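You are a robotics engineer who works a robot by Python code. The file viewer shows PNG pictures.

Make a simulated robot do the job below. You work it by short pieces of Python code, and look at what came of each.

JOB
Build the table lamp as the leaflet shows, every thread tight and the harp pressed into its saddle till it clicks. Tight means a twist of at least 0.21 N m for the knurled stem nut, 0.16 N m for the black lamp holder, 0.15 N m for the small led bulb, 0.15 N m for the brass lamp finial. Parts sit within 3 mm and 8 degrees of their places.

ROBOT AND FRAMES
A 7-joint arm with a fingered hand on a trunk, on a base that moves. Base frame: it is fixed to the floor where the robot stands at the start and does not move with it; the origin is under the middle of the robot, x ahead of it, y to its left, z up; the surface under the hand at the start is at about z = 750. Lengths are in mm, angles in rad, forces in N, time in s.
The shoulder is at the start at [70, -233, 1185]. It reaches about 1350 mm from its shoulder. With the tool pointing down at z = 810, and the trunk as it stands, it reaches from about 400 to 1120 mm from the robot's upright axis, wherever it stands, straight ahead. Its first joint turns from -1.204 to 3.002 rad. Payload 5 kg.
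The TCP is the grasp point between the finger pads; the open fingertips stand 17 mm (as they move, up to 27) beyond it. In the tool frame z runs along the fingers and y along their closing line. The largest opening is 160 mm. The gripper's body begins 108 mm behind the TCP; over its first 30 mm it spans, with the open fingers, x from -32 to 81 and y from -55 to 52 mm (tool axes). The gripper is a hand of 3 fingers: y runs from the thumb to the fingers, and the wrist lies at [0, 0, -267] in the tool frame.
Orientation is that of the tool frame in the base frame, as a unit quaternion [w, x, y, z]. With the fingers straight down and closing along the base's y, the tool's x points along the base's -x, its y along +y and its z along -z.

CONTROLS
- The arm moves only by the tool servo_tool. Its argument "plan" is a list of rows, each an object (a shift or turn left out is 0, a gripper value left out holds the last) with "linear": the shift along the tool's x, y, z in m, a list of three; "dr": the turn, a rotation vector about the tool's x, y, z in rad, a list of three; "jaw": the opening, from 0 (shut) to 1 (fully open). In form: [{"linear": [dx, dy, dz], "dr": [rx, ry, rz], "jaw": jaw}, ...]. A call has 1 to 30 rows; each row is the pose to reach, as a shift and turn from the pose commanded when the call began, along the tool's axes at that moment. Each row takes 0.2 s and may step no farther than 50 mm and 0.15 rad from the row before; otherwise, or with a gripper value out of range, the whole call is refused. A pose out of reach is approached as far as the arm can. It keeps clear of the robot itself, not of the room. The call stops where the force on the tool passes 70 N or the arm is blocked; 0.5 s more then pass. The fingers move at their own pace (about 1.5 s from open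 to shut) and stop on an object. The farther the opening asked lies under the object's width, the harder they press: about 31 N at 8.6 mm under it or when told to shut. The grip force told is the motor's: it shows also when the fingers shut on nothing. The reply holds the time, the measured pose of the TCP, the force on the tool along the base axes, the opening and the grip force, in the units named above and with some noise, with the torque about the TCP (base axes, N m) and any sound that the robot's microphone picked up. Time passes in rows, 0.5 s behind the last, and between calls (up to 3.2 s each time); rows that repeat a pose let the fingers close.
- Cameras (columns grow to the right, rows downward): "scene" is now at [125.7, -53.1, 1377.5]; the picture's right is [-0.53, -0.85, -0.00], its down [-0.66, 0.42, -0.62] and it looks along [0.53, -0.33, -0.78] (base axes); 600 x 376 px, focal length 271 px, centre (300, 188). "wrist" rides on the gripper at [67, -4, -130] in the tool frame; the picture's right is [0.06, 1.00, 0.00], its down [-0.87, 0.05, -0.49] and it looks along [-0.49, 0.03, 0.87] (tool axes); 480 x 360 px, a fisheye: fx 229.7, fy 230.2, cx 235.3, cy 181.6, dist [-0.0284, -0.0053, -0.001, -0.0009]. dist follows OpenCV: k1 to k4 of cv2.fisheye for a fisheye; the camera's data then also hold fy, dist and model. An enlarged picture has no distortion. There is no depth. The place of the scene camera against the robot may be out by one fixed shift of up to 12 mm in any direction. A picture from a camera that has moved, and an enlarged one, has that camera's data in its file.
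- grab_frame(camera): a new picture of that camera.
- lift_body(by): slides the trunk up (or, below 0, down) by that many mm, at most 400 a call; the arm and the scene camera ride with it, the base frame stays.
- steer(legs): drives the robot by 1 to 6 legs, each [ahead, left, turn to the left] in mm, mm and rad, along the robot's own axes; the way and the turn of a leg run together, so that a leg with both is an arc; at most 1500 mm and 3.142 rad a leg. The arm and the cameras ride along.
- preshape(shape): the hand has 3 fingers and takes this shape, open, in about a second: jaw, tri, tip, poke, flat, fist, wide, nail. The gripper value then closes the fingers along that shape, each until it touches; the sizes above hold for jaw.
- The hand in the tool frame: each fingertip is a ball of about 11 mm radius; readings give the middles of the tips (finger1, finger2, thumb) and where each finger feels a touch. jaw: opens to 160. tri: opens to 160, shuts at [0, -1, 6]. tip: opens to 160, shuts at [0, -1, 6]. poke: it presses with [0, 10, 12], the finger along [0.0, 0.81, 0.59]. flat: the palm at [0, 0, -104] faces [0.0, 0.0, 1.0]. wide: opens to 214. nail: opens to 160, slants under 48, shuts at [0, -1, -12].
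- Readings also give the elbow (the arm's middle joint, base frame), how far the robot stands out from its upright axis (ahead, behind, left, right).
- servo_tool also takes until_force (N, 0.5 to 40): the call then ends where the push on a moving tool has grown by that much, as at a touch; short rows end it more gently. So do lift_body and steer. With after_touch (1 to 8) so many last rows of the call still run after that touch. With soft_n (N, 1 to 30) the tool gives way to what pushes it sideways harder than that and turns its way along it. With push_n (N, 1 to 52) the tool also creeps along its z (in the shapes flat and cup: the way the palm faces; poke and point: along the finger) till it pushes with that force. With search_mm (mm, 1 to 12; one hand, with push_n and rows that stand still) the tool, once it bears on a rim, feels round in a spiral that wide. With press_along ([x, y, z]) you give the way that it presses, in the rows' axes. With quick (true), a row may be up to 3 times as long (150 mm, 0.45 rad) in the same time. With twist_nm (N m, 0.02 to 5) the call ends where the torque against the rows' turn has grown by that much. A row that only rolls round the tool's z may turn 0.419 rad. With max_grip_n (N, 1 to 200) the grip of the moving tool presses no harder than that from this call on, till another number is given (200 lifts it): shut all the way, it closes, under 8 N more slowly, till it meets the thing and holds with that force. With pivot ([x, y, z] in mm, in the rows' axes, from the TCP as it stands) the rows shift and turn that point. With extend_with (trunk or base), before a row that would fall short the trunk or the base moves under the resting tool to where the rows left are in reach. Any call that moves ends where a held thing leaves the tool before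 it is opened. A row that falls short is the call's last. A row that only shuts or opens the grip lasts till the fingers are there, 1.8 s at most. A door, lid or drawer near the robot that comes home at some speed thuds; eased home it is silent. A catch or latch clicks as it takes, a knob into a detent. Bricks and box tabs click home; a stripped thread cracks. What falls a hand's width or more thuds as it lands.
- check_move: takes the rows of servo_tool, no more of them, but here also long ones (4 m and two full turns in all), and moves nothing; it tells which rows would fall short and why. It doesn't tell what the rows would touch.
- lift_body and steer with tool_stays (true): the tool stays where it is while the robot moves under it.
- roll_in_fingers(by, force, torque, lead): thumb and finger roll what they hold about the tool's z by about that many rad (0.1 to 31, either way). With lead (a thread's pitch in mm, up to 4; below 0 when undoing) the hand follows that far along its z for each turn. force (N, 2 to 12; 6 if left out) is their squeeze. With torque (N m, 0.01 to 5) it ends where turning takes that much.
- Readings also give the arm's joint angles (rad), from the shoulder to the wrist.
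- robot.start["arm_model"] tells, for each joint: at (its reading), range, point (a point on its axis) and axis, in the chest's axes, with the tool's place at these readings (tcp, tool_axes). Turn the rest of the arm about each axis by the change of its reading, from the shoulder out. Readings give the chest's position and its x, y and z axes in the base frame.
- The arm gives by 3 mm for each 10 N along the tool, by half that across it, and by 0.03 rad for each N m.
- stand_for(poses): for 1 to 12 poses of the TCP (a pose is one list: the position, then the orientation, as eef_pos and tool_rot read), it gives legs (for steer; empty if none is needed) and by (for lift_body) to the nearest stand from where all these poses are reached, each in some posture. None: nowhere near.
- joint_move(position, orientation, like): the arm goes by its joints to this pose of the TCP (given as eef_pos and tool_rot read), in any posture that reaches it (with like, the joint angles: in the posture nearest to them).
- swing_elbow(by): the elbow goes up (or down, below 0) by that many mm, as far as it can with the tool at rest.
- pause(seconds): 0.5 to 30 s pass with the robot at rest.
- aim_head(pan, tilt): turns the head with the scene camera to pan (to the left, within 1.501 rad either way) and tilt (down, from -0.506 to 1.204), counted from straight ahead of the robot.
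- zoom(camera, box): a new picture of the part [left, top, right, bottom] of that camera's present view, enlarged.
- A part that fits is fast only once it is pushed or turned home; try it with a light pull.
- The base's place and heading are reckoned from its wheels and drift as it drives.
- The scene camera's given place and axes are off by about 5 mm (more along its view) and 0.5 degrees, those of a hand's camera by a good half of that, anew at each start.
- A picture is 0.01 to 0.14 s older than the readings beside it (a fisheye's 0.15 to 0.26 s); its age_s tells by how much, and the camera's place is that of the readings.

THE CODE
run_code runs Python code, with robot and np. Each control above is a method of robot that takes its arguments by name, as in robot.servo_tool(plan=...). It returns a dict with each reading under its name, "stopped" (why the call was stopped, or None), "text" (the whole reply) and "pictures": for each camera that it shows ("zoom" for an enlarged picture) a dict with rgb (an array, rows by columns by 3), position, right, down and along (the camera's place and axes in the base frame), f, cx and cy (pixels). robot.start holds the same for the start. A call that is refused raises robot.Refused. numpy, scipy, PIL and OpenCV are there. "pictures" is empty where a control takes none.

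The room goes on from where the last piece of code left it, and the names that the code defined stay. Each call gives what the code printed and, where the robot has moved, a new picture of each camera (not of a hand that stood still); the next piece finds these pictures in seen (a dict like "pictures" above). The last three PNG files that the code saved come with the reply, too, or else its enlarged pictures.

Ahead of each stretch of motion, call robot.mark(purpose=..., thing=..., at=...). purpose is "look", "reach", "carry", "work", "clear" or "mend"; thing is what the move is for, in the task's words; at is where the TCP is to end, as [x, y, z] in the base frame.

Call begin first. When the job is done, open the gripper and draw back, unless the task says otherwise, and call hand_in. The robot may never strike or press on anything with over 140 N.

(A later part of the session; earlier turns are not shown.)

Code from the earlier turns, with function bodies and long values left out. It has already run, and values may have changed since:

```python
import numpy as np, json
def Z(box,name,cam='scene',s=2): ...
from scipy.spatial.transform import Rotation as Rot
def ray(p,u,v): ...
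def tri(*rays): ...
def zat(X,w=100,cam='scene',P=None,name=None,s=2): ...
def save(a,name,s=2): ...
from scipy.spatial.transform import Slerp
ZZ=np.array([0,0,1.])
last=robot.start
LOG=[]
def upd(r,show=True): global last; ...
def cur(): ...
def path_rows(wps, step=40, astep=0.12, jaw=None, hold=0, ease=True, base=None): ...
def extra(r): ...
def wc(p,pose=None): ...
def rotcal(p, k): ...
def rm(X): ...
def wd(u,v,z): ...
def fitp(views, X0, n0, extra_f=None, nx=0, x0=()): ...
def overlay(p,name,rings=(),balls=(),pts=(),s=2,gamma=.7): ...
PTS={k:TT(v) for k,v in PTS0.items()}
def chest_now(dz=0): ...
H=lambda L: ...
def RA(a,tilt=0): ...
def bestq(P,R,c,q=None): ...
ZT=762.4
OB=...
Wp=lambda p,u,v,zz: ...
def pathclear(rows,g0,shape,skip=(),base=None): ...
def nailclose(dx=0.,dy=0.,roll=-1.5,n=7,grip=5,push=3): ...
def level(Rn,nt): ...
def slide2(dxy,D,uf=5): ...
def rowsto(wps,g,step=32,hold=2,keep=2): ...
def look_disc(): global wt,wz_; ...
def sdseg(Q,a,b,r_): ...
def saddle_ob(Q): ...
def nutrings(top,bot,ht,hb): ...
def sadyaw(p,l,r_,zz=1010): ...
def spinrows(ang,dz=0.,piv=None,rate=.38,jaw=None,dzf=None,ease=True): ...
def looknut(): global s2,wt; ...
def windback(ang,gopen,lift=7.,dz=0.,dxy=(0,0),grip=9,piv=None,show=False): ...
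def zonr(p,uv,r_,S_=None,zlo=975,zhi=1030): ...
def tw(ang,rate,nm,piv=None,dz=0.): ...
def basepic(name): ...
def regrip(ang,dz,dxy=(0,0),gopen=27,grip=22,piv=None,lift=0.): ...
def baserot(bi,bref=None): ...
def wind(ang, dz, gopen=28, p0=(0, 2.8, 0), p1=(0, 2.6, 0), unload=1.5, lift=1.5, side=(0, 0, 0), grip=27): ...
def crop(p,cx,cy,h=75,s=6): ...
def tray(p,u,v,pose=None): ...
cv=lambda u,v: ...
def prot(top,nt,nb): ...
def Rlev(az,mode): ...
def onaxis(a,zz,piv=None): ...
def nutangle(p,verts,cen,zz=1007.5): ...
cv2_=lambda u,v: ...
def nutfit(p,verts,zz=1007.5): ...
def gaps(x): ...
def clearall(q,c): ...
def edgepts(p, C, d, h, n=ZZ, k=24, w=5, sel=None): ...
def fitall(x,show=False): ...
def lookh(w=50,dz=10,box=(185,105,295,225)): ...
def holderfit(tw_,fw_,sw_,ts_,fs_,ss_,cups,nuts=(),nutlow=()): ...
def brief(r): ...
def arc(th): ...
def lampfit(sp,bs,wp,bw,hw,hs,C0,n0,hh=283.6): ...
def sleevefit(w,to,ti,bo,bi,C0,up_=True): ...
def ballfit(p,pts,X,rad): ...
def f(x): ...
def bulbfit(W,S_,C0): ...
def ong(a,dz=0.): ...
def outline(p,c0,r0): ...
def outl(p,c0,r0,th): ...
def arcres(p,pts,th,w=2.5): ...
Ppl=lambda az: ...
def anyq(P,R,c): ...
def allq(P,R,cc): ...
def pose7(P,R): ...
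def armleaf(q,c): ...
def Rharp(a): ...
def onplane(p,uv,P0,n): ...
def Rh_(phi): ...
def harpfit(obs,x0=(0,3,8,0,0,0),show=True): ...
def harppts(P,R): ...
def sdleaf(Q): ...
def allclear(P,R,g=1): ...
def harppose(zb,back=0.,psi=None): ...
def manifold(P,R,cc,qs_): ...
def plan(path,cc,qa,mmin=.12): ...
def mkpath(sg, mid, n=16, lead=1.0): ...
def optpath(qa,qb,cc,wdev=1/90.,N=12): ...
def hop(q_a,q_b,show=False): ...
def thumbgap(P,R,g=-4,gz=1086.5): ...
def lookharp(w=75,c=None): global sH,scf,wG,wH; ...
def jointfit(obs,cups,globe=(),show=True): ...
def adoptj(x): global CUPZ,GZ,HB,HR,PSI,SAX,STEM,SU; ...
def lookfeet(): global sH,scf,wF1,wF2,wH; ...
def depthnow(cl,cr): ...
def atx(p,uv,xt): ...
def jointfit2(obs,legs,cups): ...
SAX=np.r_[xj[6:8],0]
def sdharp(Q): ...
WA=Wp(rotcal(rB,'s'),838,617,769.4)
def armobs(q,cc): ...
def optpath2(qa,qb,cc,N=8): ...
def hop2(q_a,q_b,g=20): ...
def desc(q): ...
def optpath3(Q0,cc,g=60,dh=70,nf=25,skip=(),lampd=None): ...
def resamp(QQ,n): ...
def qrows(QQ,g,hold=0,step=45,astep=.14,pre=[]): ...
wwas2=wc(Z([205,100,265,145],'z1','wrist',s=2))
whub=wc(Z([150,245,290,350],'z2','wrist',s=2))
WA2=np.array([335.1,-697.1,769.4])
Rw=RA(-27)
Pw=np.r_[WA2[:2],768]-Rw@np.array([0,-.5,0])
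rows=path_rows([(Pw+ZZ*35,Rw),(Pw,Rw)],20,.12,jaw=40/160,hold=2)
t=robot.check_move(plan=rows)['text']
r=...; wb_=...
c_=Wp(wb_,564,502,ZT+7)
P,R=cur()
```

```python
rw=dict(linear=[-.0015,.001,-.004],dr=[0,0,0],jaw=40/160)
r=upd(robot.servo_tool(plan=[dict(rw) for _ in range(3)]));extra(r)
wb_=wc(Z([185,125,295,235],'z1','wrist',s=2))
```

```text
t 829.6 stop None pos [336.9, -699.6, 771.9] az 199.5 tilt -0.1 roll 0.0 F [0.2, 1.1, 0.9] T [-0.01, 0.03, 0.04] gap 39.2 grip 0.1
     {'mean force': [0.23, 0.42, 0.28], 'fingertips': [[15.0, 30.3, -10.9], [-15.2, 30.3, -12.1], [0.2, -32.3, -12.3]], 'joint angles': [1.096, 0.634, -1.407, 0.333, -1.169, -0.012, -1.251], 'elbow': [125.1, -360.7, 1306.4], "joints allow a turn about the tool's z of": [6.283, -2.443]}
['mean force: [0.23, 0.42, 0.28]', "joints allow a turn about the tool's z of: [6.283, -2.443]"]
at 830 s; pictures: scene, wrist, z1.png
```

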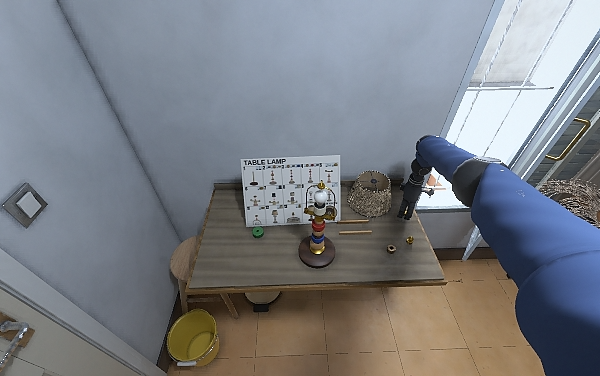

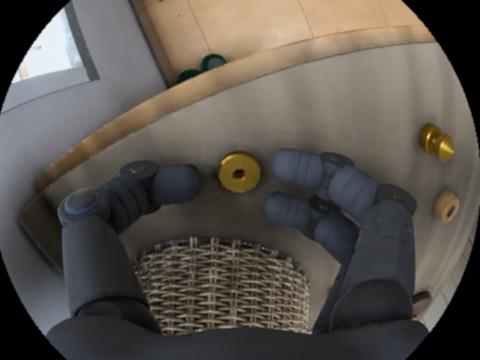

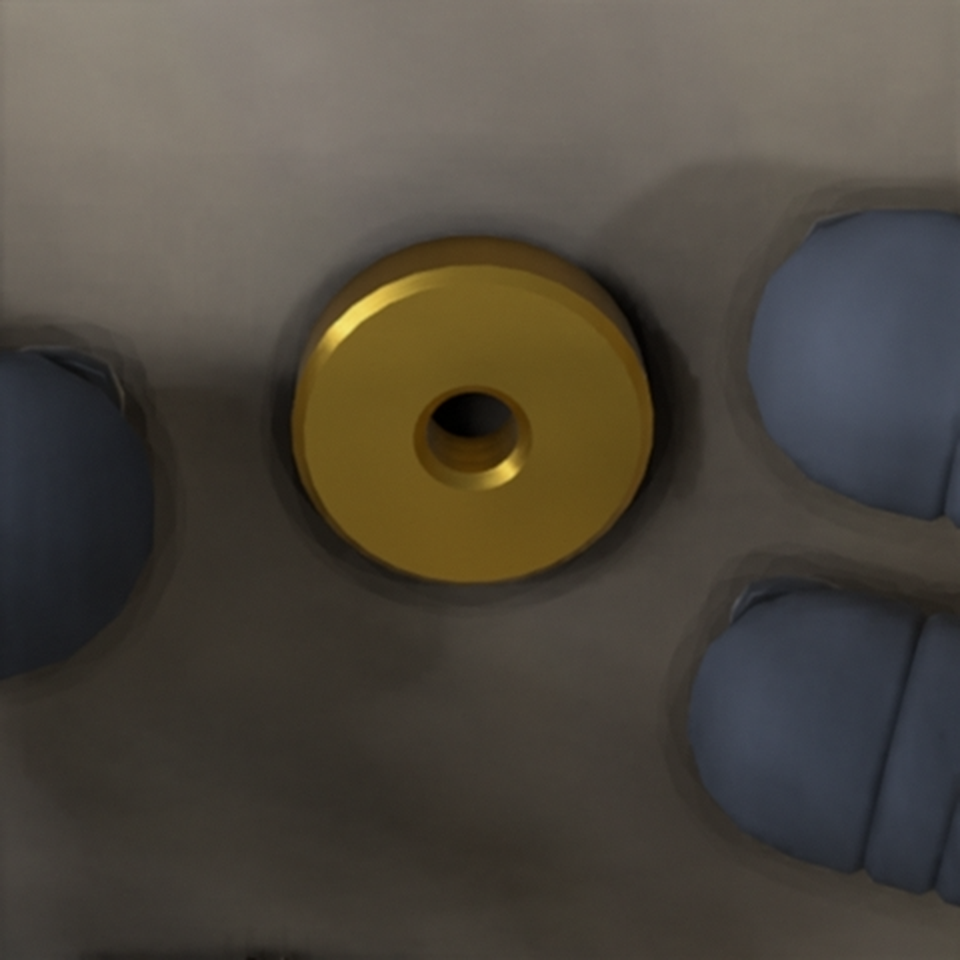

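```python
P,R=cur()
for zt in(ZT+4,ZT+6,ZT+7):
    c_=Wp(wb_,473,437,zt);print(zt,c_,R.T@(c_-P),np.linalg.norm(Wp(wb_,291,428,zt-1)-Wp(wb_,654,428,zt-1)))
X,e=tri(ray(wb_,473/2-.25,437/2-.25),ray(wwas2,460/2-.25,511/2-.25));print(X,e)
for L in LOG:
    if L.get('shape')=='nail' and L['eef_pos'][2]<768 and L['eef_pos'][2]>740 and L['gripper_force']>2:print(L['clock'],L['eef_pos'],L['finger_gap'],L['gripper_force'],L['fingertips'],L.get('touch'))
```

```text
766.4 [ 337.83 -696.36  766.4 ] [-1.96  2.74  5.5 ] 29.19325676933346
768.4 [ 336.88 -696.82  768.4 ] [-0.91  2.63  3.5 ] 28.766607507330125
769.4 [ 336.4  -697.04  769.4 ] [-0.39  2.57  2.5 ] 28.553282876328524
[ 333.84 -697.97  774.53] [0.2780035389179826, 0.27800353891816354]
47.1 [700.3, 4.9, 765.8] 53.4 5.4 [[14.7, 36.0, -7.9], [-14.9, 36.2, -7.8], [0.1, -36.0, -10.1]] [[13.4, 28.8, -0.4], [-13.3, 30.5, 1.2], [-0.7, -27.5, -3.7]]
257.9 [153.3, -482.7, 760.6] 31.4 5.5 [[14.7, 26.0, -11.0], [-15.2, 24.0, -11.9], [0.2, -28.9, -14.7]] [[13.9, 19.2, -4.3], [-10.4, 16.9, -9.6], [0.8, -20.7, -8.2]]
297.8 [496.5, -418.0, 760.5] 30.1 5.2 [[15.3, 25.3, -11.6], [-15.1, 24.3, -12.2], [0.0, -28.0, -14.4]] [[10.5, 17.3, -6.6], [-10.9, 17.6, -5.8], [0.8, -22.2, -6.9]]
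334.1 [792.3, 97.0, 760.0] 31.5 4.9 [[14.1, 24.7, -12.0], [-15.0, 25.1, -12.0], [-0.2, -29.1, -13.6]] [[9.9, 17.6, -9.3], [-11.1, 17.7, -7.8], [0.3, -21.7, -6.9]]
367.6 [271.2, -641.8, 761.4] 20.3 6.2 [[15.0, 19.5, -12.1], [-15.0, 18.4, -12.6], [-0.2, -24.9, -14.2]] [[11.3, 13.7, -10.2], [-10.4, 10.8, -10.8], [1.3, -16.3, -12.6]]
388.6 [905.2, -81.2, 760.0] 25.4 4.8 [[15.6, 21.2, -10.9], [-14.7, 21.1, -12.2], [0.4, -27.0, -13.8]] [[9.7, 14.3, -9.9], [-10.9, 14.9, -9.1], [0.2, -21.0, -6.2]]
409.8 [629.9, -63.8, 761.0] 13.1 5.0 [[14.9, 14.6, -11.6], [-15.0, 15.6, -10.6], [-0.5, -21.6, -12.5]] [[10.9, 6.3, -3.0], [-9.5, 9.4, -2.5], [-1.5, -14.0, -3.5]]
429.6 [568.8, -154.3, 760.0] 21.7 8.1 [[14.3, 19.5, -12.3], [-14.8, 18.8, -11.5], [-0.2, -24.6, -13.4]] [None, [-13.6, 14.2, -5.9], [1.6, -19.1, -7.5]]
430.2 [566.9, -154.9, 760.5] 19.9 7.2 [[15.0, 18.8, -12.2], [-14.8, 18.8, -11.5], [0.5, -23.2, -13.4]] [[7.6, 12.6, -9.7], [-10.9, 12.6, -6.5], [2.2, -13.4, -13.0]]
828.1 [337.6, -704.6, 767.9] 44.0 8.0 [[14.6, 28.0, -13.3], [-14.7, 27.9, -13.0], [0.2, -35.6, -6.6]] [None, None, [-1.7, -30.1, 5.9]]
at 830 s; pictures: none, as the robot has not moved
```

```python
nailclose(dx=0.,dy=2.,n=7,grip=6,push=3)
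wb_=wc(Z([185,130,295,240],'z1','wrist',s=2))
```

```text
t 831.5 stop None pos [337.1, -698.1, 763.4] az 199.5 tilt -0.2 roll 1.8 F [-0.6, -0.9, 0.0] T [0.01, 0.04, -0.02] gap 39.2 grip 0.0
     {'mean force': [-0.15, 0.11, 0.07], 'fingertips': [[15.0, 30.3, -10.9], [-15.2, 30.3, -12.1], [0.2, -32.3, -12.3]], 'joint angles': [1.141, 0.539, -1.848, 0.199, -1.101, 0.391, -1.117], 'elbow': [174.2, -338.5, 1298.2], "joints allow a turn about the tool's z of": [4.014, -2.443]}
['mean force: [-0.15, 0.11, 0.07]', "joints allow a turn about the tool's z of: [4.014, -2.443]"]
t 832.6 stop None pos [336.8, -698.8, 761.9] az 199.5 tilt -0.1 roll 1.5 F [0.9, -0.2, 2.8] T [-0.07, -0.03, -0.02] gap 39.7 grip 0.1
     {'mean force': [0.03, -0.21, 0.71], 'fingertips': [[15.0, 30.3, -10.9], [-15.2, 30.3, -12.1], [0.2, -32.3, -12.3]], 'touch': [None, None, [-0.7, -32.1, -2.5]], 'joint angles': [1.141, 0.536, -1.885, 0.202, -1.082, 0.422, -1.091], 'elbow': [174.3, -333.8, 1295.2], "joints allow a turn about the tool's z of": [4.014, -2.443]}
['mean force: [0.03, -0.21, 0.71]', 'touch: [-, -, [-0.7, -32.1, -2.5]]', "joints allow a turn about the tool's z of: [4.014, -2.443]"]
t 834.8 stop None pos [337.7, -697.7, 760.5] az 199.5 tilt -0.1 roll 1.6 F [0.2, -1.0, 3.1] T [-0.05, 0.01, -0.02] gap 15.8 grip 4.5
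     {'mean force': [0.43, -0.81, 2.06], 'fingertips': [[14.6, 16.8, -11.5], [-15.8, 15.6, -11.3], [0.1, -22.5, -14.4]], 'touch': [[8.9, 10.9, -4.2], [-9.8, 9.9, -5.2], [0.2, -15.1, -6.6]], 'joint angles': [1.14, 0.536, -1.89, 0.202, -1.08, 0.426, -1.089], 'elbow': [174.3, -333.8, 1295.2], "joints allow a turn about the tool's z of": [4.014, -2.443]}
['mean force: [0.43, -0.81, 2.06]', 'touch: [[8.9, 10.9, -4.2], [-9.8, 9.9, -5.2], [0.2, -15.1, -6.6]]', "joints allow a turn about the tool's z of: [4.014, -2.443]"]
at 835 s; pictures: scene, wrist, z1.png
```

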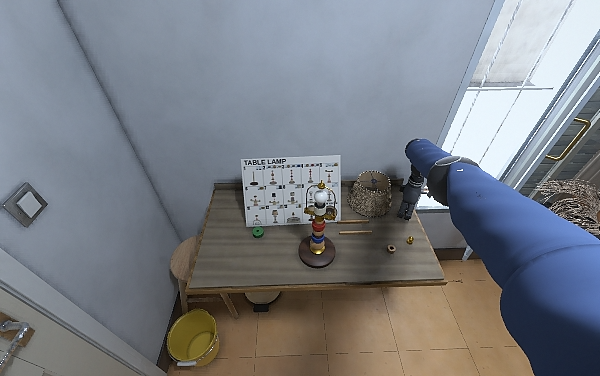

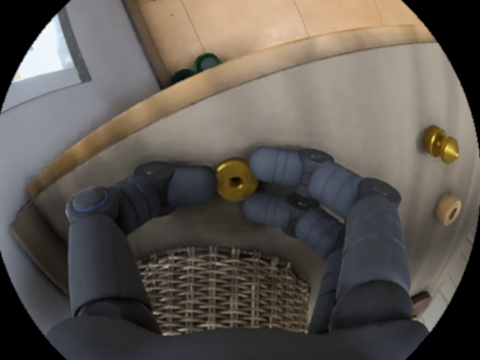

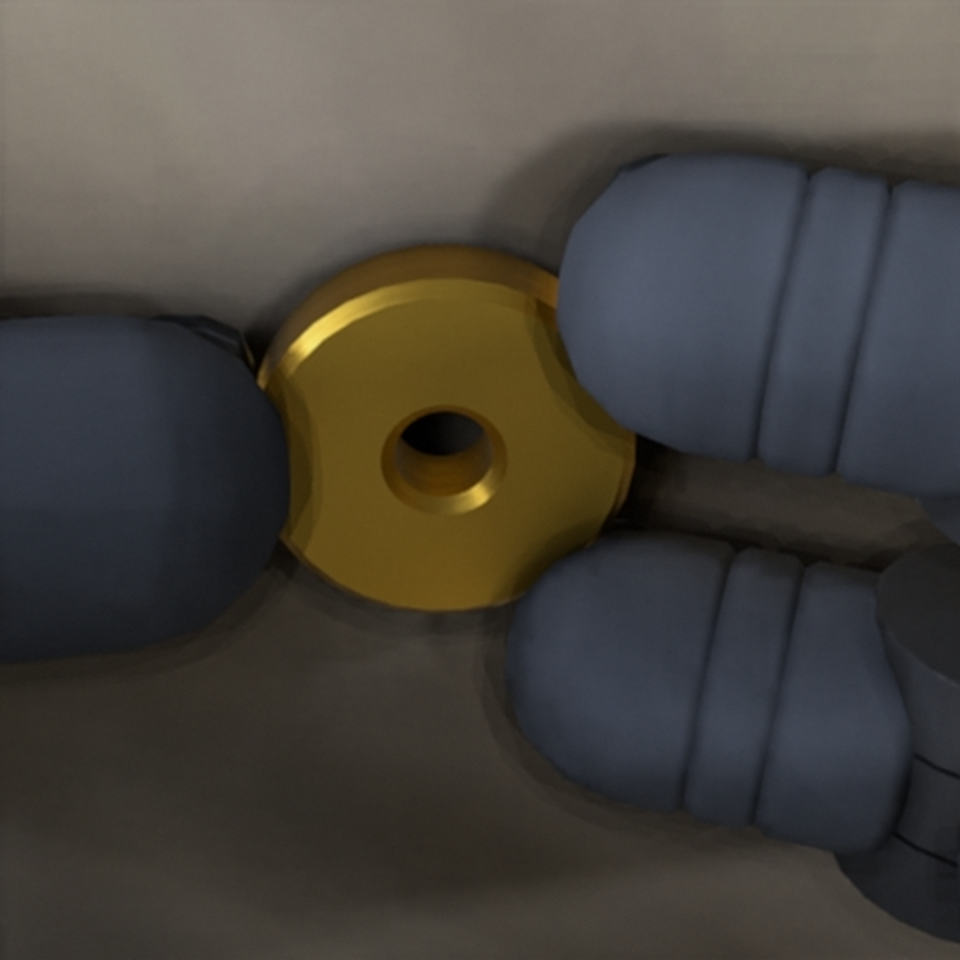

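```python
P,R=cur();wgrip=wb_;POSE_WG=(P,R)
c_=Wp(wb_,444,458,ZT+7);print(R.T@(c_-P));NT_W=R.T@ZZ
OB.pop('washer',None)
robot.mark(purpose='carry',thing='brass washer',at=[495.2,-258.9,1134.0])
rows=[dict(linear=[float(v) for v in NT_W*d/1000],dr=[0,0,0]) for d in(6,14,22,30,36,36)]
r=upd(robot.servo_tool(plan=rows));extra(r)
wb_=wc(Z([185,130,295,240],'z1','wrist',s=2))
```

```text
[-0.01  0.24 -8.9 ]
t 836.8 stop None pos [333.6, -694.4, 797.9] az 199.5 tilt -0.1 roll 1.5 F [-0.1, -1.0, -0.6] T [0.02, -0.01, 0.02] gap 13.8 grip 6.0
     {'fingertips': [[15.1, 15.8, -11.8], [-14.9, 16.0, -11.5], [0.9, -22.0, -13.5]], 'touch': [[9.3, 9.3, -7.7], [-9.3, 7.6, -6.5], [0.9, -14.5, -2.6]], 'joint angles': [1.194, 0.709, -1.74, 0.534, -1.124, 0.204, -1.025], 'elbow': [100.7, -382.8, 1343.2], "joints allow a turn about the tool's z of": [4.538, -2.443]}
['touch: [[9.3, 9.3, -7.7], [-9.3, 7.6, -6.5], [0.9, -14.5, -2.6]]', "joints allow a turn about the tool's z of: [4.538, -2.443]"]
at 837 s; pictures: scene, wrist, z1.png
```

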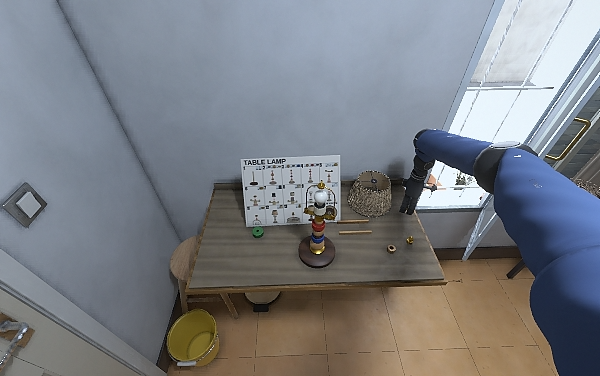

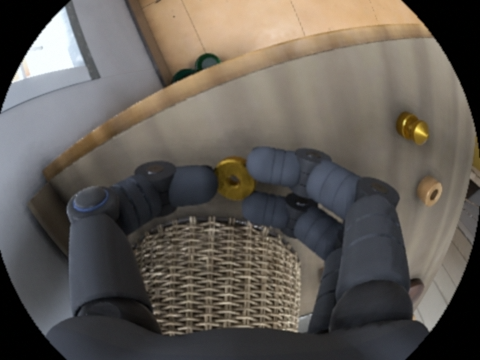

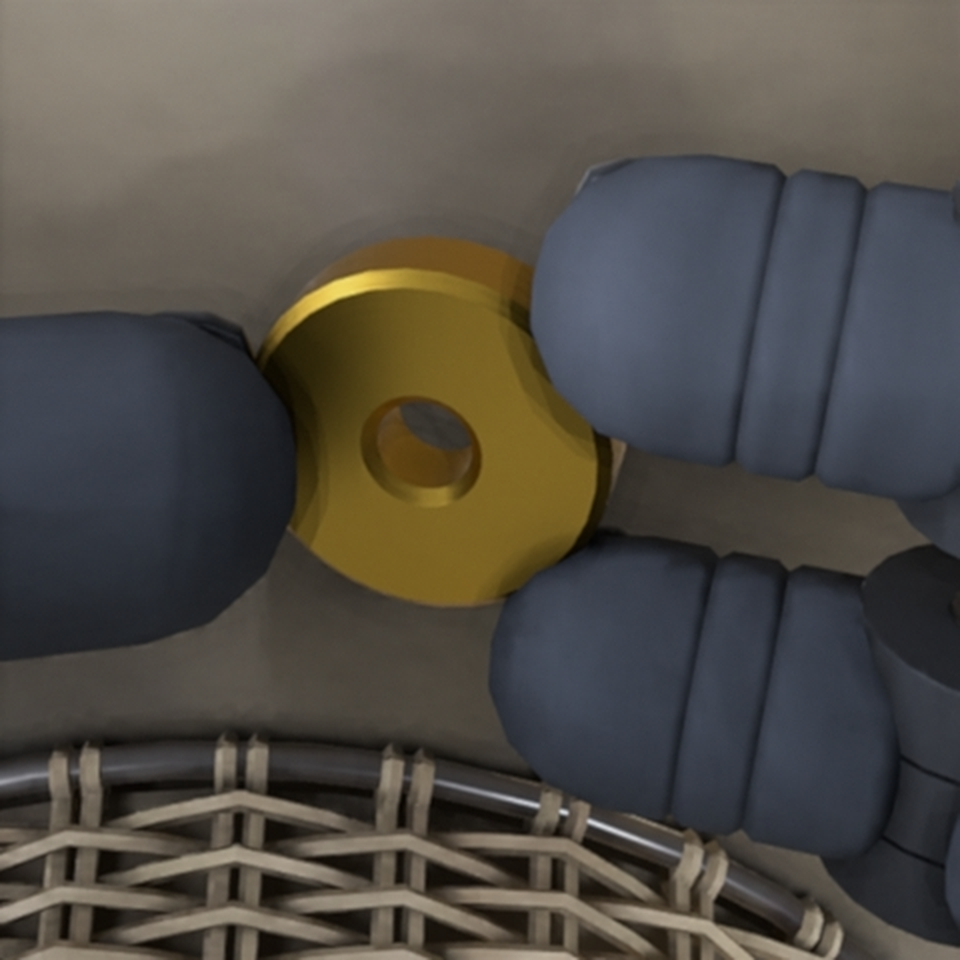

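```python
def wfit(p,top,bot,h9,h7,h7b,C0,n0=ZZ,show=True):
    rings=[(26.6,0,H(top)),(28.6,-6.2,H(bot)),(9.4,0,H(h9)),(7.2,-1,H(h7)),(7.2,-6,H(h7b))]
    C,n,xx,e=fitp([(p,[r_ for r_ in rings if len(r_[2])])],C0,n0);P,R=cur();print('top centre in tool',R.T@(C-P),'n tool',R.T@n,'tilt',np.degrees(np.arccos(n[2])),'err',e)
    overlay(p,'ov',rings=[(C,n,d,h) for d,h,_ in rings]+[(C,n,28.6,-1)]);return C,n
P,R=cur()
C,n=wfit(wb_,[(300,318),(340,297),(395,287),(450,293),(505,313),(595,450),(597,490),(585,520)],[(345,262),(390,242),(440,237),(490,248)],[(362,440),(380,408),(415,396),(455,405),(481,455),(465,495),(430,506),(385,488)],[(378,440),(390,468),(425,487),(462,475)],[(400,410),(412,432),(440,447),(465,450)],P+R@np.array([0,-1,-8]))
```

```text
top centre in tool [-0.76 -1.32 -6.55] n tool [-0.03 -0.28 -0.96] tilt 17.76675165058747 err 2.36
at 837 s; pictures: ov.png
```

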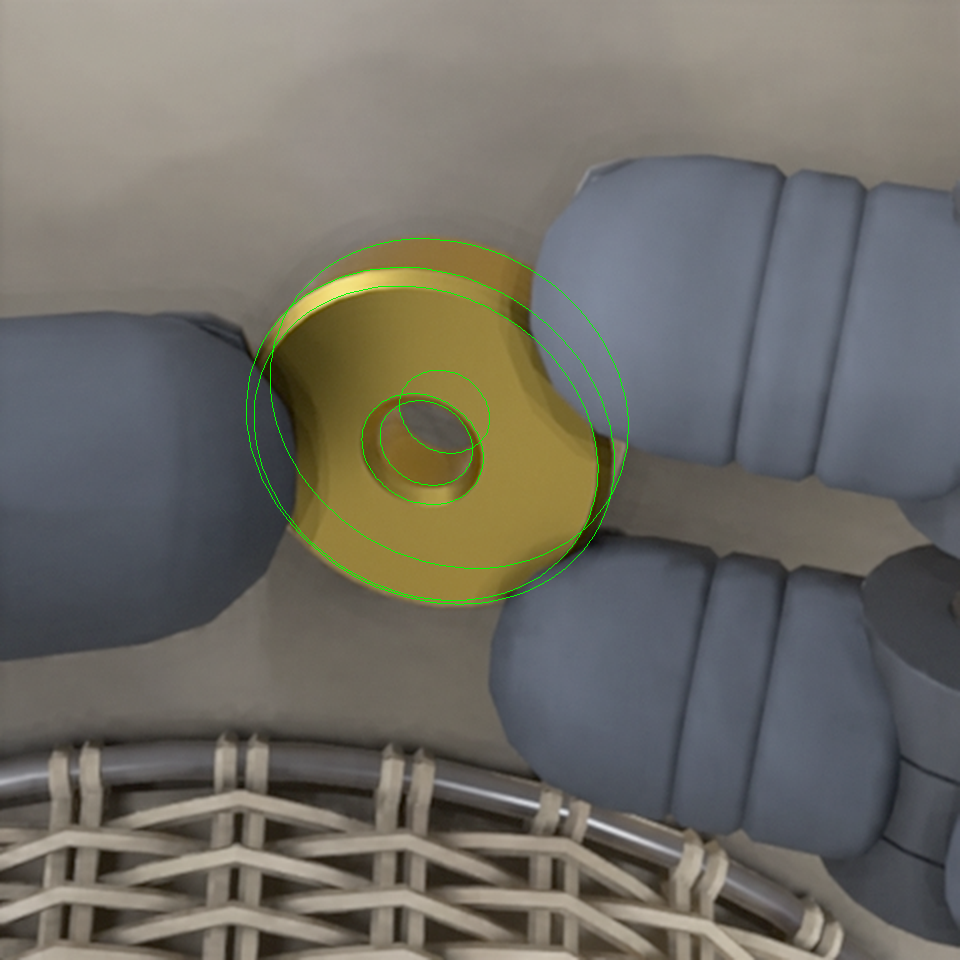

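```python
wA=wb_
r=upd(robot.pause(seconds=1.5));extra(r)
wb_=wc(Z([185,130,295,240],'z1','wrist',s=2))
overlay(wb_,'ov',rings=[(cur()[0]+cur()[1]@(R.T@(C-P)),cur()[1]@(R.T@n),d,h) for d,h in[(26.6,0),(28.6,-6.2),(9.4,0),(7.2,-6)]])
import os;os.remove('z1.png')
sc=rotcal(zat(cur()[0],36,P=rotcal(robot.grab_frame(camera='scene')['pictures']['scene'],'s'),name='sA'),'s')
```

```text
t 838.3 stop None pos [333.9, -694.3, 797.9] az 199.5 tilt -0.1 roll 1.5 F [-0.6, 0.3, -1.4] T [0.03, 0.03, -0.01] gap 12.7 grip 6.6
     {'mean force': [-0.13, -0.14, -0.51], 'fingertips': [[15.1, 15.8, -11.8], [-15.3, 14.7, -10.3], [0.9, -20.7, -12.9]], 'touch': [[8.8, 8.8, -8.0], [-8.8, 8.5, -6.8], [1.0, -14.5, -1.6]], 'joint angles': [1.194, 0.709, -1.74, 0.532, -1.124, 0.206, -1.025], 'elbow': [102.1, -384.9, 1345.6]}
['mean force: [-0.13, -0.14, -0.51]', 'touch: [[8.8, 8.8, -8.0], [-8.8, 8.5, -6.8], [1.0, -14.5, -1.6]]']
at 838 s; pictures: scene, wrist, ov.png, sA.png
```

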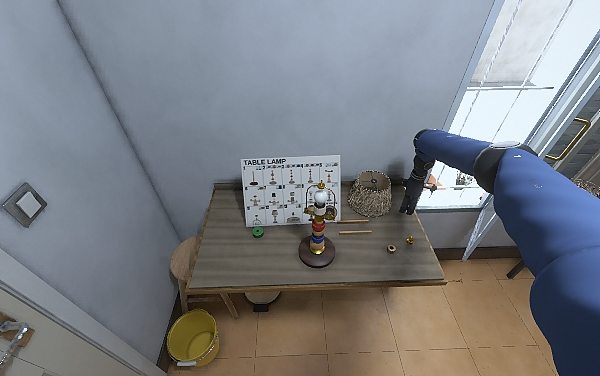

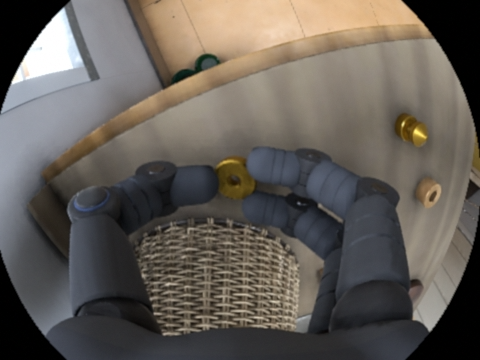

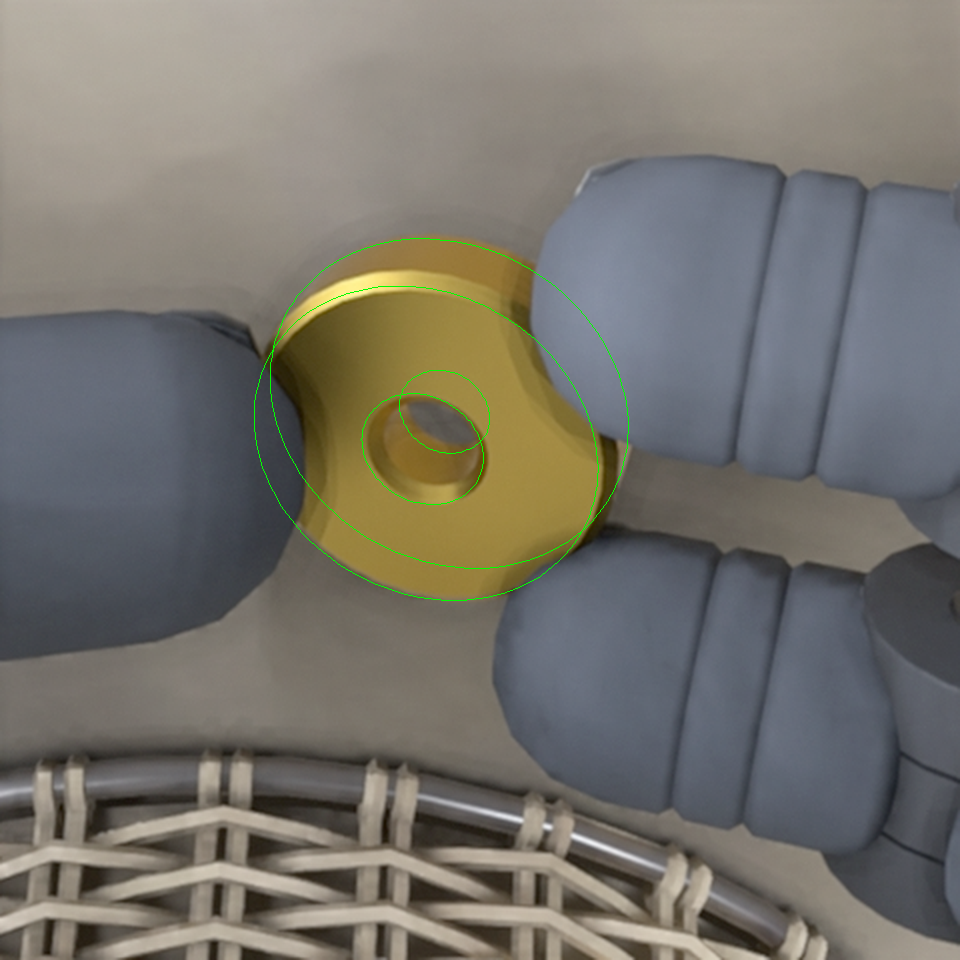

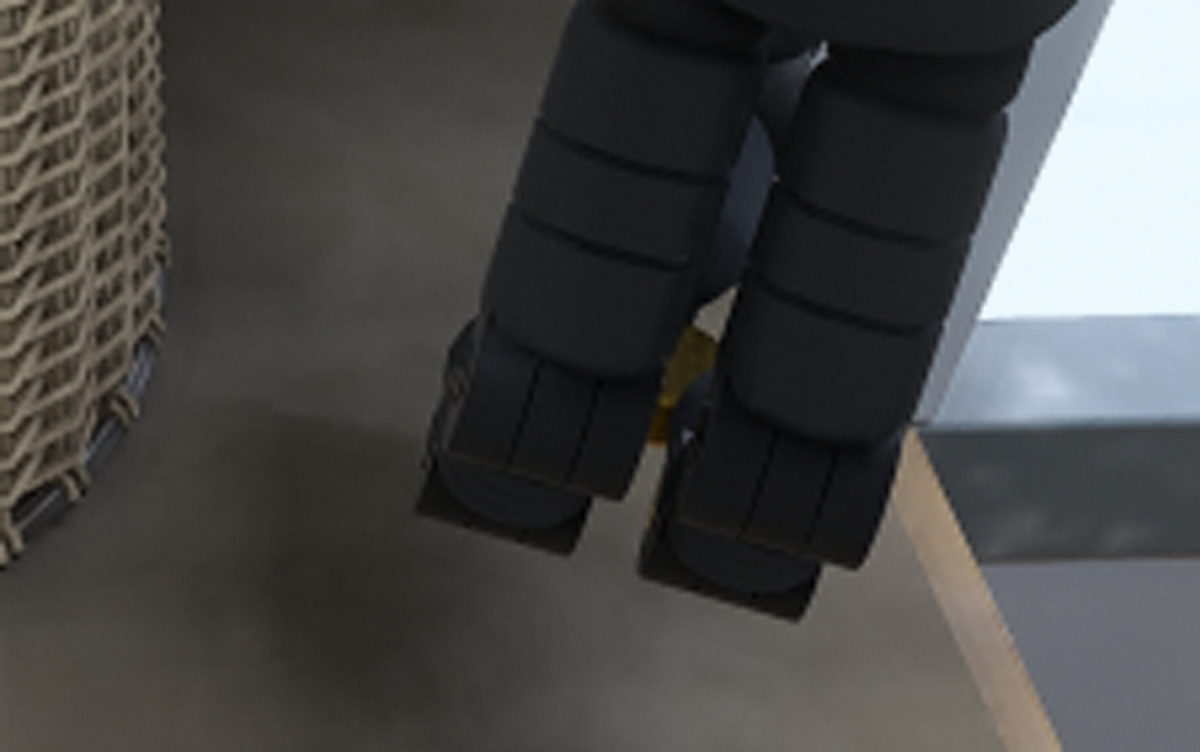

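```python
for L in LOG:
    if L.get('shape')=='nail' and L['gripper_force']>2 and (255<L['clock']<450 or L['clock']>830):print(L['clock'],np.round(L['eef_pos'][2]),L['finger_gap'],L['gripper_force'],L['fingertips'][2],L.get('touch'))
print([ (k,v) for k,v in PTS.items()])
```

```text
257.9 761.0 31.4 5.5 [0.2, -28.9, -14.7] [[13.9, 19.2, -4.3], [-10.4, 16.9, -9.6], [0.8, -20.7, -8.2]]
259.0 776.0 29.2 4.6 [0.0, -27.8, -14.3] [[12.0, 16.9, -7.4], [-8.8, 16.1, -4.0], [1.0, -19.6, -4.3]]
263.2 1027.0 26.8 5.2 [0.0, -27.7, -12.4] [[11.4, 16.5, -8.9], [-9.5, 15.0, -9.1], [0.3, -20.3, -1.9]]
269.4 922.0 26.8 5.2 [0.0, -26.7, -12.7] [[11.8, 18.7, -7.1], [-9.7, 15.2, -9.0], [1.0, -19.1, -2.0]]
297.8 760.0 30.1 5.2 [0.0, -28.0, -14.4] [[10.5, 17.3, -6.6], [-10.9, 17.6, -5.8], [0.8, -22.2, -6.9]]
299.0 785.0 29.0 4.1 [0.2, -27.1, -12.4] [[10.2, 17.5, -5.6], [-9.6, 16.0, -6.7], [0.5, -20.0, -3.8]]
302.3 1024.0 27.6 5.2 [0.2, -27.1, -12.4] [[10.1, 16.7, -5.4], [-10.7, 15.4, -7.0], [1.0, -19.2, -2.6]]
305.5 993.0 27.3 5.3 [0.2, -27.1, -12.4] [[11.1, 16.4, -7.4], [-9.7, 16.5, -5.0], [1.7, -20.0, -1.3]]
309.4 920.0 26.4 5.2 [0.2, -27.1, -12.4] [[11.3, 16.9, -6.5], [-10.1, 14.9, -6.4], [0.5, -20.5, -2.1]]
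334.1 760.0 31.5 4.9 [-0.2, -29.1, -13.6] [[9.9, 17.6, -9.3], [-11.1, 17.7, -7.8], [0.3, -21.7, -6.9]]
335.4 784.0 29.1 4.7 [0.0, -28.1, -12.8] [[10.1, 17.2, -5.9], [-10.0, 17.2, -5.4], [1.0, -20.5, -4.6]]
339.8 1024.0 29.1 5.5 [0.0, -28.1, -12.8] [[10.1, 17.1, -5.9], [-9.9, 17.1, -5.6], [2.0, -19.9, -3.7]]
345.6 923.0 28.1 5.2 [0.0, -28.1, -12.8] [[10.0, 16.7, -8.1], [-11.9, 15.4, -8.6], [0.0, -19.9, -3.9]]
367.6 761.0 20.3 6.2 [-0.2, -24.9, -14.2] [[11.3, 13.7, -10.2], [-10.4, 10.8, -10.8], [1.3, -16.3, -12.6]]
372.0 1029.0 19.6 8.4 [-0.2, -24.9, -14.2] [[10.9, 12.3, -10.7], [-9.5, 11.2, -11.0], [1.0, -14.9, -12.6]]
374.0 1019.0 19.7 8.2 [-0.2, -24.9, -14.2] [[11.0, 13.6, -9.7], [-10.3, 11.0, -12.3], [0.8, -15.1, -12.1]]
378.6 956.0 20.2 8.5 [-0.6, -23.9, -13.5] [[12.0, 12.6, -11.4], [-10.0, 10.5, -11.1], [0.9, -14.8, -12.5]]
388.6 760.0 25.4 4.8 [0.4, -27.0, -13.8] [[9.7, 14.3, -9.9], [-10.9, 14.9, -9.1], [0.2, -21.0, -6.2]]
390.1 783.0 23.0 4.8 [-0.2, -25.5, -13.3] [[10.6, 14.1, -5.0], [-8.7, 14.2, -3.0], [0.4, -17.0, -8.8]]
394.0 1032.0 22.5 4.9 [-0.2, -25.5, -13.3] [[8.8, 14.3, -3.2], [-9.0, 13.2, -2.6], [0.3, -17.5, -8.6]]
397.2 995.0 22.6 4.9 [0.3, -24.5, -13.1] [[9.4, 15.0, -1.4], [-9.3, 13.9, -0.2], [0.8, -16.1, -4.9]]
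399.2 980.0 22.6 5.3 [-0.2, -25.5, -14.4] [[8.8, 13.5, -2.1], [-9.2, 14.0, -1.2], [0.3, -17.0, -5.3]]
409.8 761.0 13.1 5.0 [-0.5, -21.6, -12.5] [[10.9, 6.3, -3.0], [-9.5, 9.4, -2.5], [-1.5, -14.0, -3.5]]
411.2 784.0 12.9 5.1 [-0.3, -21.2, -13.3] [[10.1, 7.0, -3.0], [-8.5, 8.7, -1.9], [-0.8, -14.0, -4.3]]
414.3 1028.0 12.3 4.8 [-0.3, -21.2, -13.3] [[9.8, 6.6, -2.0], [-9.5, 10.0, -0.6], [-1.0, -13.0, -4.0]]
417.2 1011.0 12.3 4.8 [-0.3, -21.2, -13.3] [[8.4, 7.0, -2.4], [-9.4, 8.9, -1.0], [-1.4, -13.1, -4.0]]
420.1 993.0 12.3 4.6 [-0.3, -21.2, -13.3] [[11.3, 5.9, -3.2], [-8.8, 8.9, -2.5], [-0.7, -13.6, -3.9]]
429.6 760.0 21.7 8.1 [-0.2, -24.6, -13.4] [None, [-13.6, 14.2, -5.9], [1.6, -19.1, -7.5]]
430.2 760.0 19.9 7.2 [0.5, -23.2, -13.4] [[7.6, 12.6, -9.7], [-10.9, 12.6, -6.5], [2.2, -13.4, -13.0]]
431.7 784.0 18.9 9.8 [0.5, -23.2, -13.4] [[8.4, 12.7, -9.2], [-9.2, 11.8, -7.4], [1.9, -14.3, -12.3]]
435.3 1027.0 18.6 9.8 [0.3, -21.8, -13.7] [[7.3, 12.1, -7.9], [-9.6, 12.1, -7.0], [2.2, -13.0, -13.2]]
437.9 1009.0 17.8 9.8 [-0.1, -22.8, -12.9] [[9.2, 12.1, -6.5], [-10.7, 11.6, -5.0], [1.3, -14.9, -13.4]]
440.0 1001.0 17.9 10.2 [-0.1, -22.8, -12.9] [[9.0, 12.3, -6.4], [-8.8, 11.1, -4.8], [1.5, -13.6, -13.4]]
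834.8 760.0 15.8 4.5 [0.1, -22.5, -14.4] [[8.9, 10.9, -4.2], [-9.8, 9.9, -5.2], [0.2, -15.1, -6.6]]
836.8 798.0 13.8 6.0 [0.9, -22.0, -13.5] [[9.3, 9.3, -7.7], [-9.3, 7.6, -6.5], [0.9, -14.5, -2.6]]
838.3 798.0 12.7 6.6 [0.9, -20.7, -12.9] [[8.8, 8.8, -8.0], [-8.8, 8.5, -6.8], [1.0, -14.5, -1.6]]
[('ballL', array([827.8 , -41.4 , 809.11])), ('ballM', array([ 374.1 , -429.97,  796.36])), ('ballS', array([ 271.05, -638.67,  785.01])), ('blue', array([ 341.94, -508.11,  784.47])), ('cap', array([712.28,  12.57, 776.83])), ('cupA', array([680.01, -46.53, 779.32])), ('cupB', array([588.29, -77.61, 780.04])), ('disc3', array([ 152.79, -483.04,  768.95])), ('discL', array([795.45,  98.12, 769.49])), ('discM', array([ 466.05, -449.86,  768.88])), ('foot', array([ 494.82, -280.07,  788.23])), ('green', array([ 747.4 , -158.02,  784.07])), ('holder', array([ 400.56, -798.65,  800.68])), ('hub', array([ 498.23, -652.54,  895.76])), ('neck', array([907.54, -78.82, 778.39])), ('nut', array([ 568.97, -152.67,  774.67])), ('red', array([ 655.92, -186.78,  784.41])), ('sad', array([634.22, -62.16, 765.79])), ('sleeve', array([ 692.96, -121.65,  795.83])), ('top', array([ 495.48, -280.  , 1019.53])), ('washer', array([ 337.91, -697.28,  769.12])), ('bulb', array([ 279.79, -472.72,  817.  ])), ('finial', array([ 243.16, -562.29,  790.  ])), ('harp', array([ 998.75, -139.61,  770.  ]))]
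at 838 s; pictures: none, as the robot has not moved
```

```python
wB=wb_
C2,n2=wfit(wB,[(305,318),(345,298),(395,289),(450,295),(505,315),(600,450),(602,490),(590,520)],[(350,261),(395,241),(445,235),(495,246)],[(366,440),(384,406),(419,394),(459,403),(487,453),(470,493),(434,504),(389,486)],[(383,440),(395,467),(430,485),(467,473)],[(406,408),(417,430),(445,445),(470,448)],cur()[0]+cur()[1]@np.array([0,-1,-7]))
sv=last;last=dict(last,eef_pos=list(POSE_WG[0]),tool_rot=pose7(*POSE_WG)[3:])
C0_,n0_=wfit(wgrip,[(290,372),(330,332),(385,305),(445,297),(500,304),(550,322),(620,460),(615,500)],[(330,285),(385,252),(445,243),(500,251)],[(381,455),(400,418),(442,404),(487,418),(507,458),(488,498),(444,514),(400,498)],[(398,455),(412,484),(444,496),(478,484)],[(402,432),(415,449),(443,457),(475,449)],POSE_WG[0]+POSE_WG[1]@np.array([0,0,-9]))
last=sv
crop=lambda p:np.clip((p['rgb'][130:290,80:220]/255.)**.55*280,0,255)
save(np.hstack([crop(wgrip),crop(wA),crop(wB)]),'cmp',3)
```

```text
top centre in tool [-0.64 -0.97 -6.61] n tool [-0.06 -0.28 -0.96] tilt 18.208557704049422 err 2.68
top centre in tool [-0.71  0.34 -7.78] n tool [-0.02 -0.   -1.  ] tilt 2.11981555048206 err 2.45
at 838 s; pictures: ov.png, cmp.png
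```

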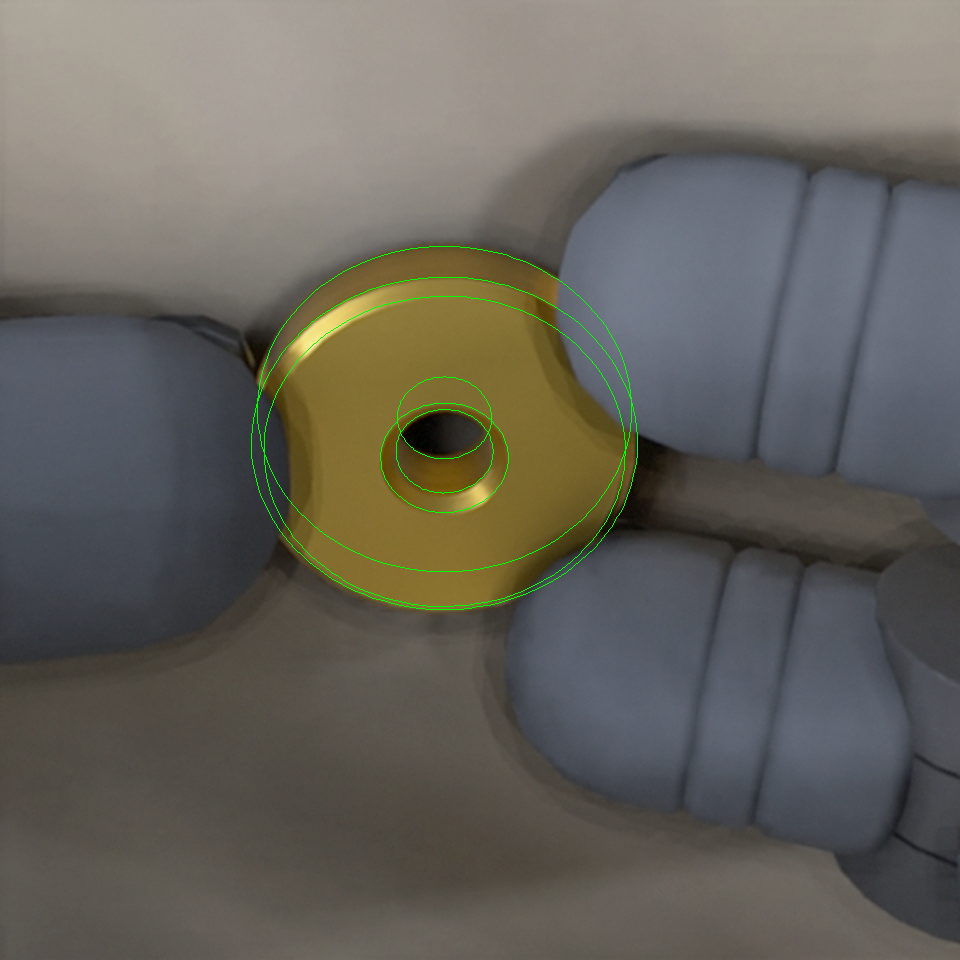

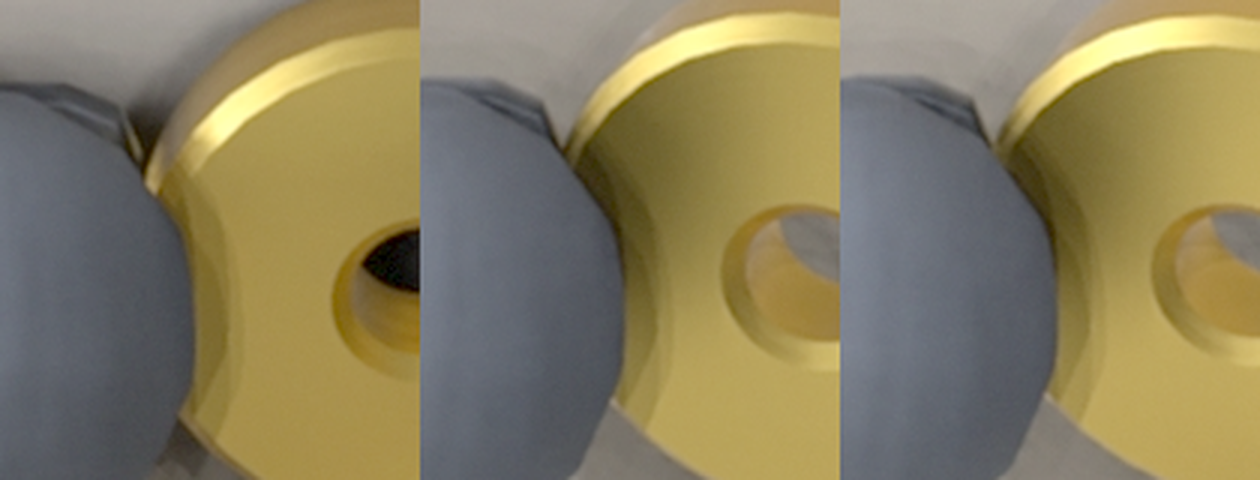

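```python
cW=np.array([-.65,-1.,-7.3]);nW=np.array([-.05,-.28,-.96]);nW/=np.linalg.norm(nW);bW=cW-7*nW
Rl=level(RA(-60),nW);Ph=np.r_[SAX[:2],1157+28]-Rl@bW
P,R=cur();sl_=Slerp([0,1],Rot.from_matrix([R,Rl]))
W=[(wd(885,325,900),sl_(.08).as_matrix()),(wd(770,265,1080),sl_(.35).as_matrix()),(wd(590,205,1205),sl_(.85).as_matrix()),(Ph,Rl)]
rows=path_rows(W,44,.12,hold=2);print(len(rows),pathclear(rows,14,'nail',skip=('board',)))
cc=chest_now();print(bestq(Ph,Rl,cc))
t=robot.check_move(plan=rows)['text'];print(t[:300])
if 'every row is in reach' in t:
    r=upd(robot.servo_tool(plan=rows,max_grip_n=5));extra(r)
    wb_=wc(Z([185,110,305,230],'z1','wrist',s=2))
    sc=rotcal(zat(np.r_[SAX[:2],1168],64,P=rotcal(robot.grab_frame(camera='scene')['pictures']['scene'],'s'),name='sA'),'s')
```

```text
19 [(58.6, 'shade'), (72.3, 'shade'), (81.2, 'shade'), (93.9, 'shade'), (115.5, 'shade'), (142.4, 'shade'), (172.2, 'shade'), (186.8, 'saddle'), (161.7, 'saddle'), (138.9, 'saddle'), (121.8, 'saddle'), (108.2, 'saddle'), (92.9, 'saddle'), (63.3, 'lamp'), (42.4, 'lamp'), (30.6, 'lamp'), (29.7, 'lamp'), (29.7, 'lamp'), (29.7, 'lamp')]
(np.float64(0.2634007771993305), array([ 2.09,  0.51, -2.3 ,  1.96, -1.2 ,  0.06,  0.98]))
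every row is in reach
fingertips at the last pose, as now bent (base frame): [[485.0, -237.0, 1189.0], [514.0, -245.0, 1190.0], [491.0, -274.0, 1201.0]]
t 842.9 stop None pos [497.2, -259.0, 1181.5] az 165.8 tilt 2.8 roll -16.1 F [0.1, -0.3, 0.5] T [-0.01, -0.01, 0.03] gap 12.7 grip 5.3
     {'mean force': [0.1, 0.11, -0.08], 'fingertips': [[15.1, 15.5, -11.5], [-15.5, 15.8, -10.9], [0.9, -20.7, -12.9]], 'touch': [[9.2, 9.9, -7.8], [-10.3, 9.7, -8.1], [0.1, -12.7, -1.9]], 'joint angles': [2.021, 0.552, -2.189, 1.95, -1.304, 0.019, 0.97], 'elbow': [167.4, -349.5, 1712.0], "joints allow a turn about the tool's z of": [2.094, -4.014]}
['mean force: [0.1, 0.11, -0.08]', 'touch: [[9.2, 9.9, -7.8], [-10.3, 9.7, -8.1], [0.1, -12.7, -1.9]]', "joints allow a turn about the tool's z of: [2.094, -4.014]"]
at 843 s; pictures: scene, wrist, z1.png, sA.png
```

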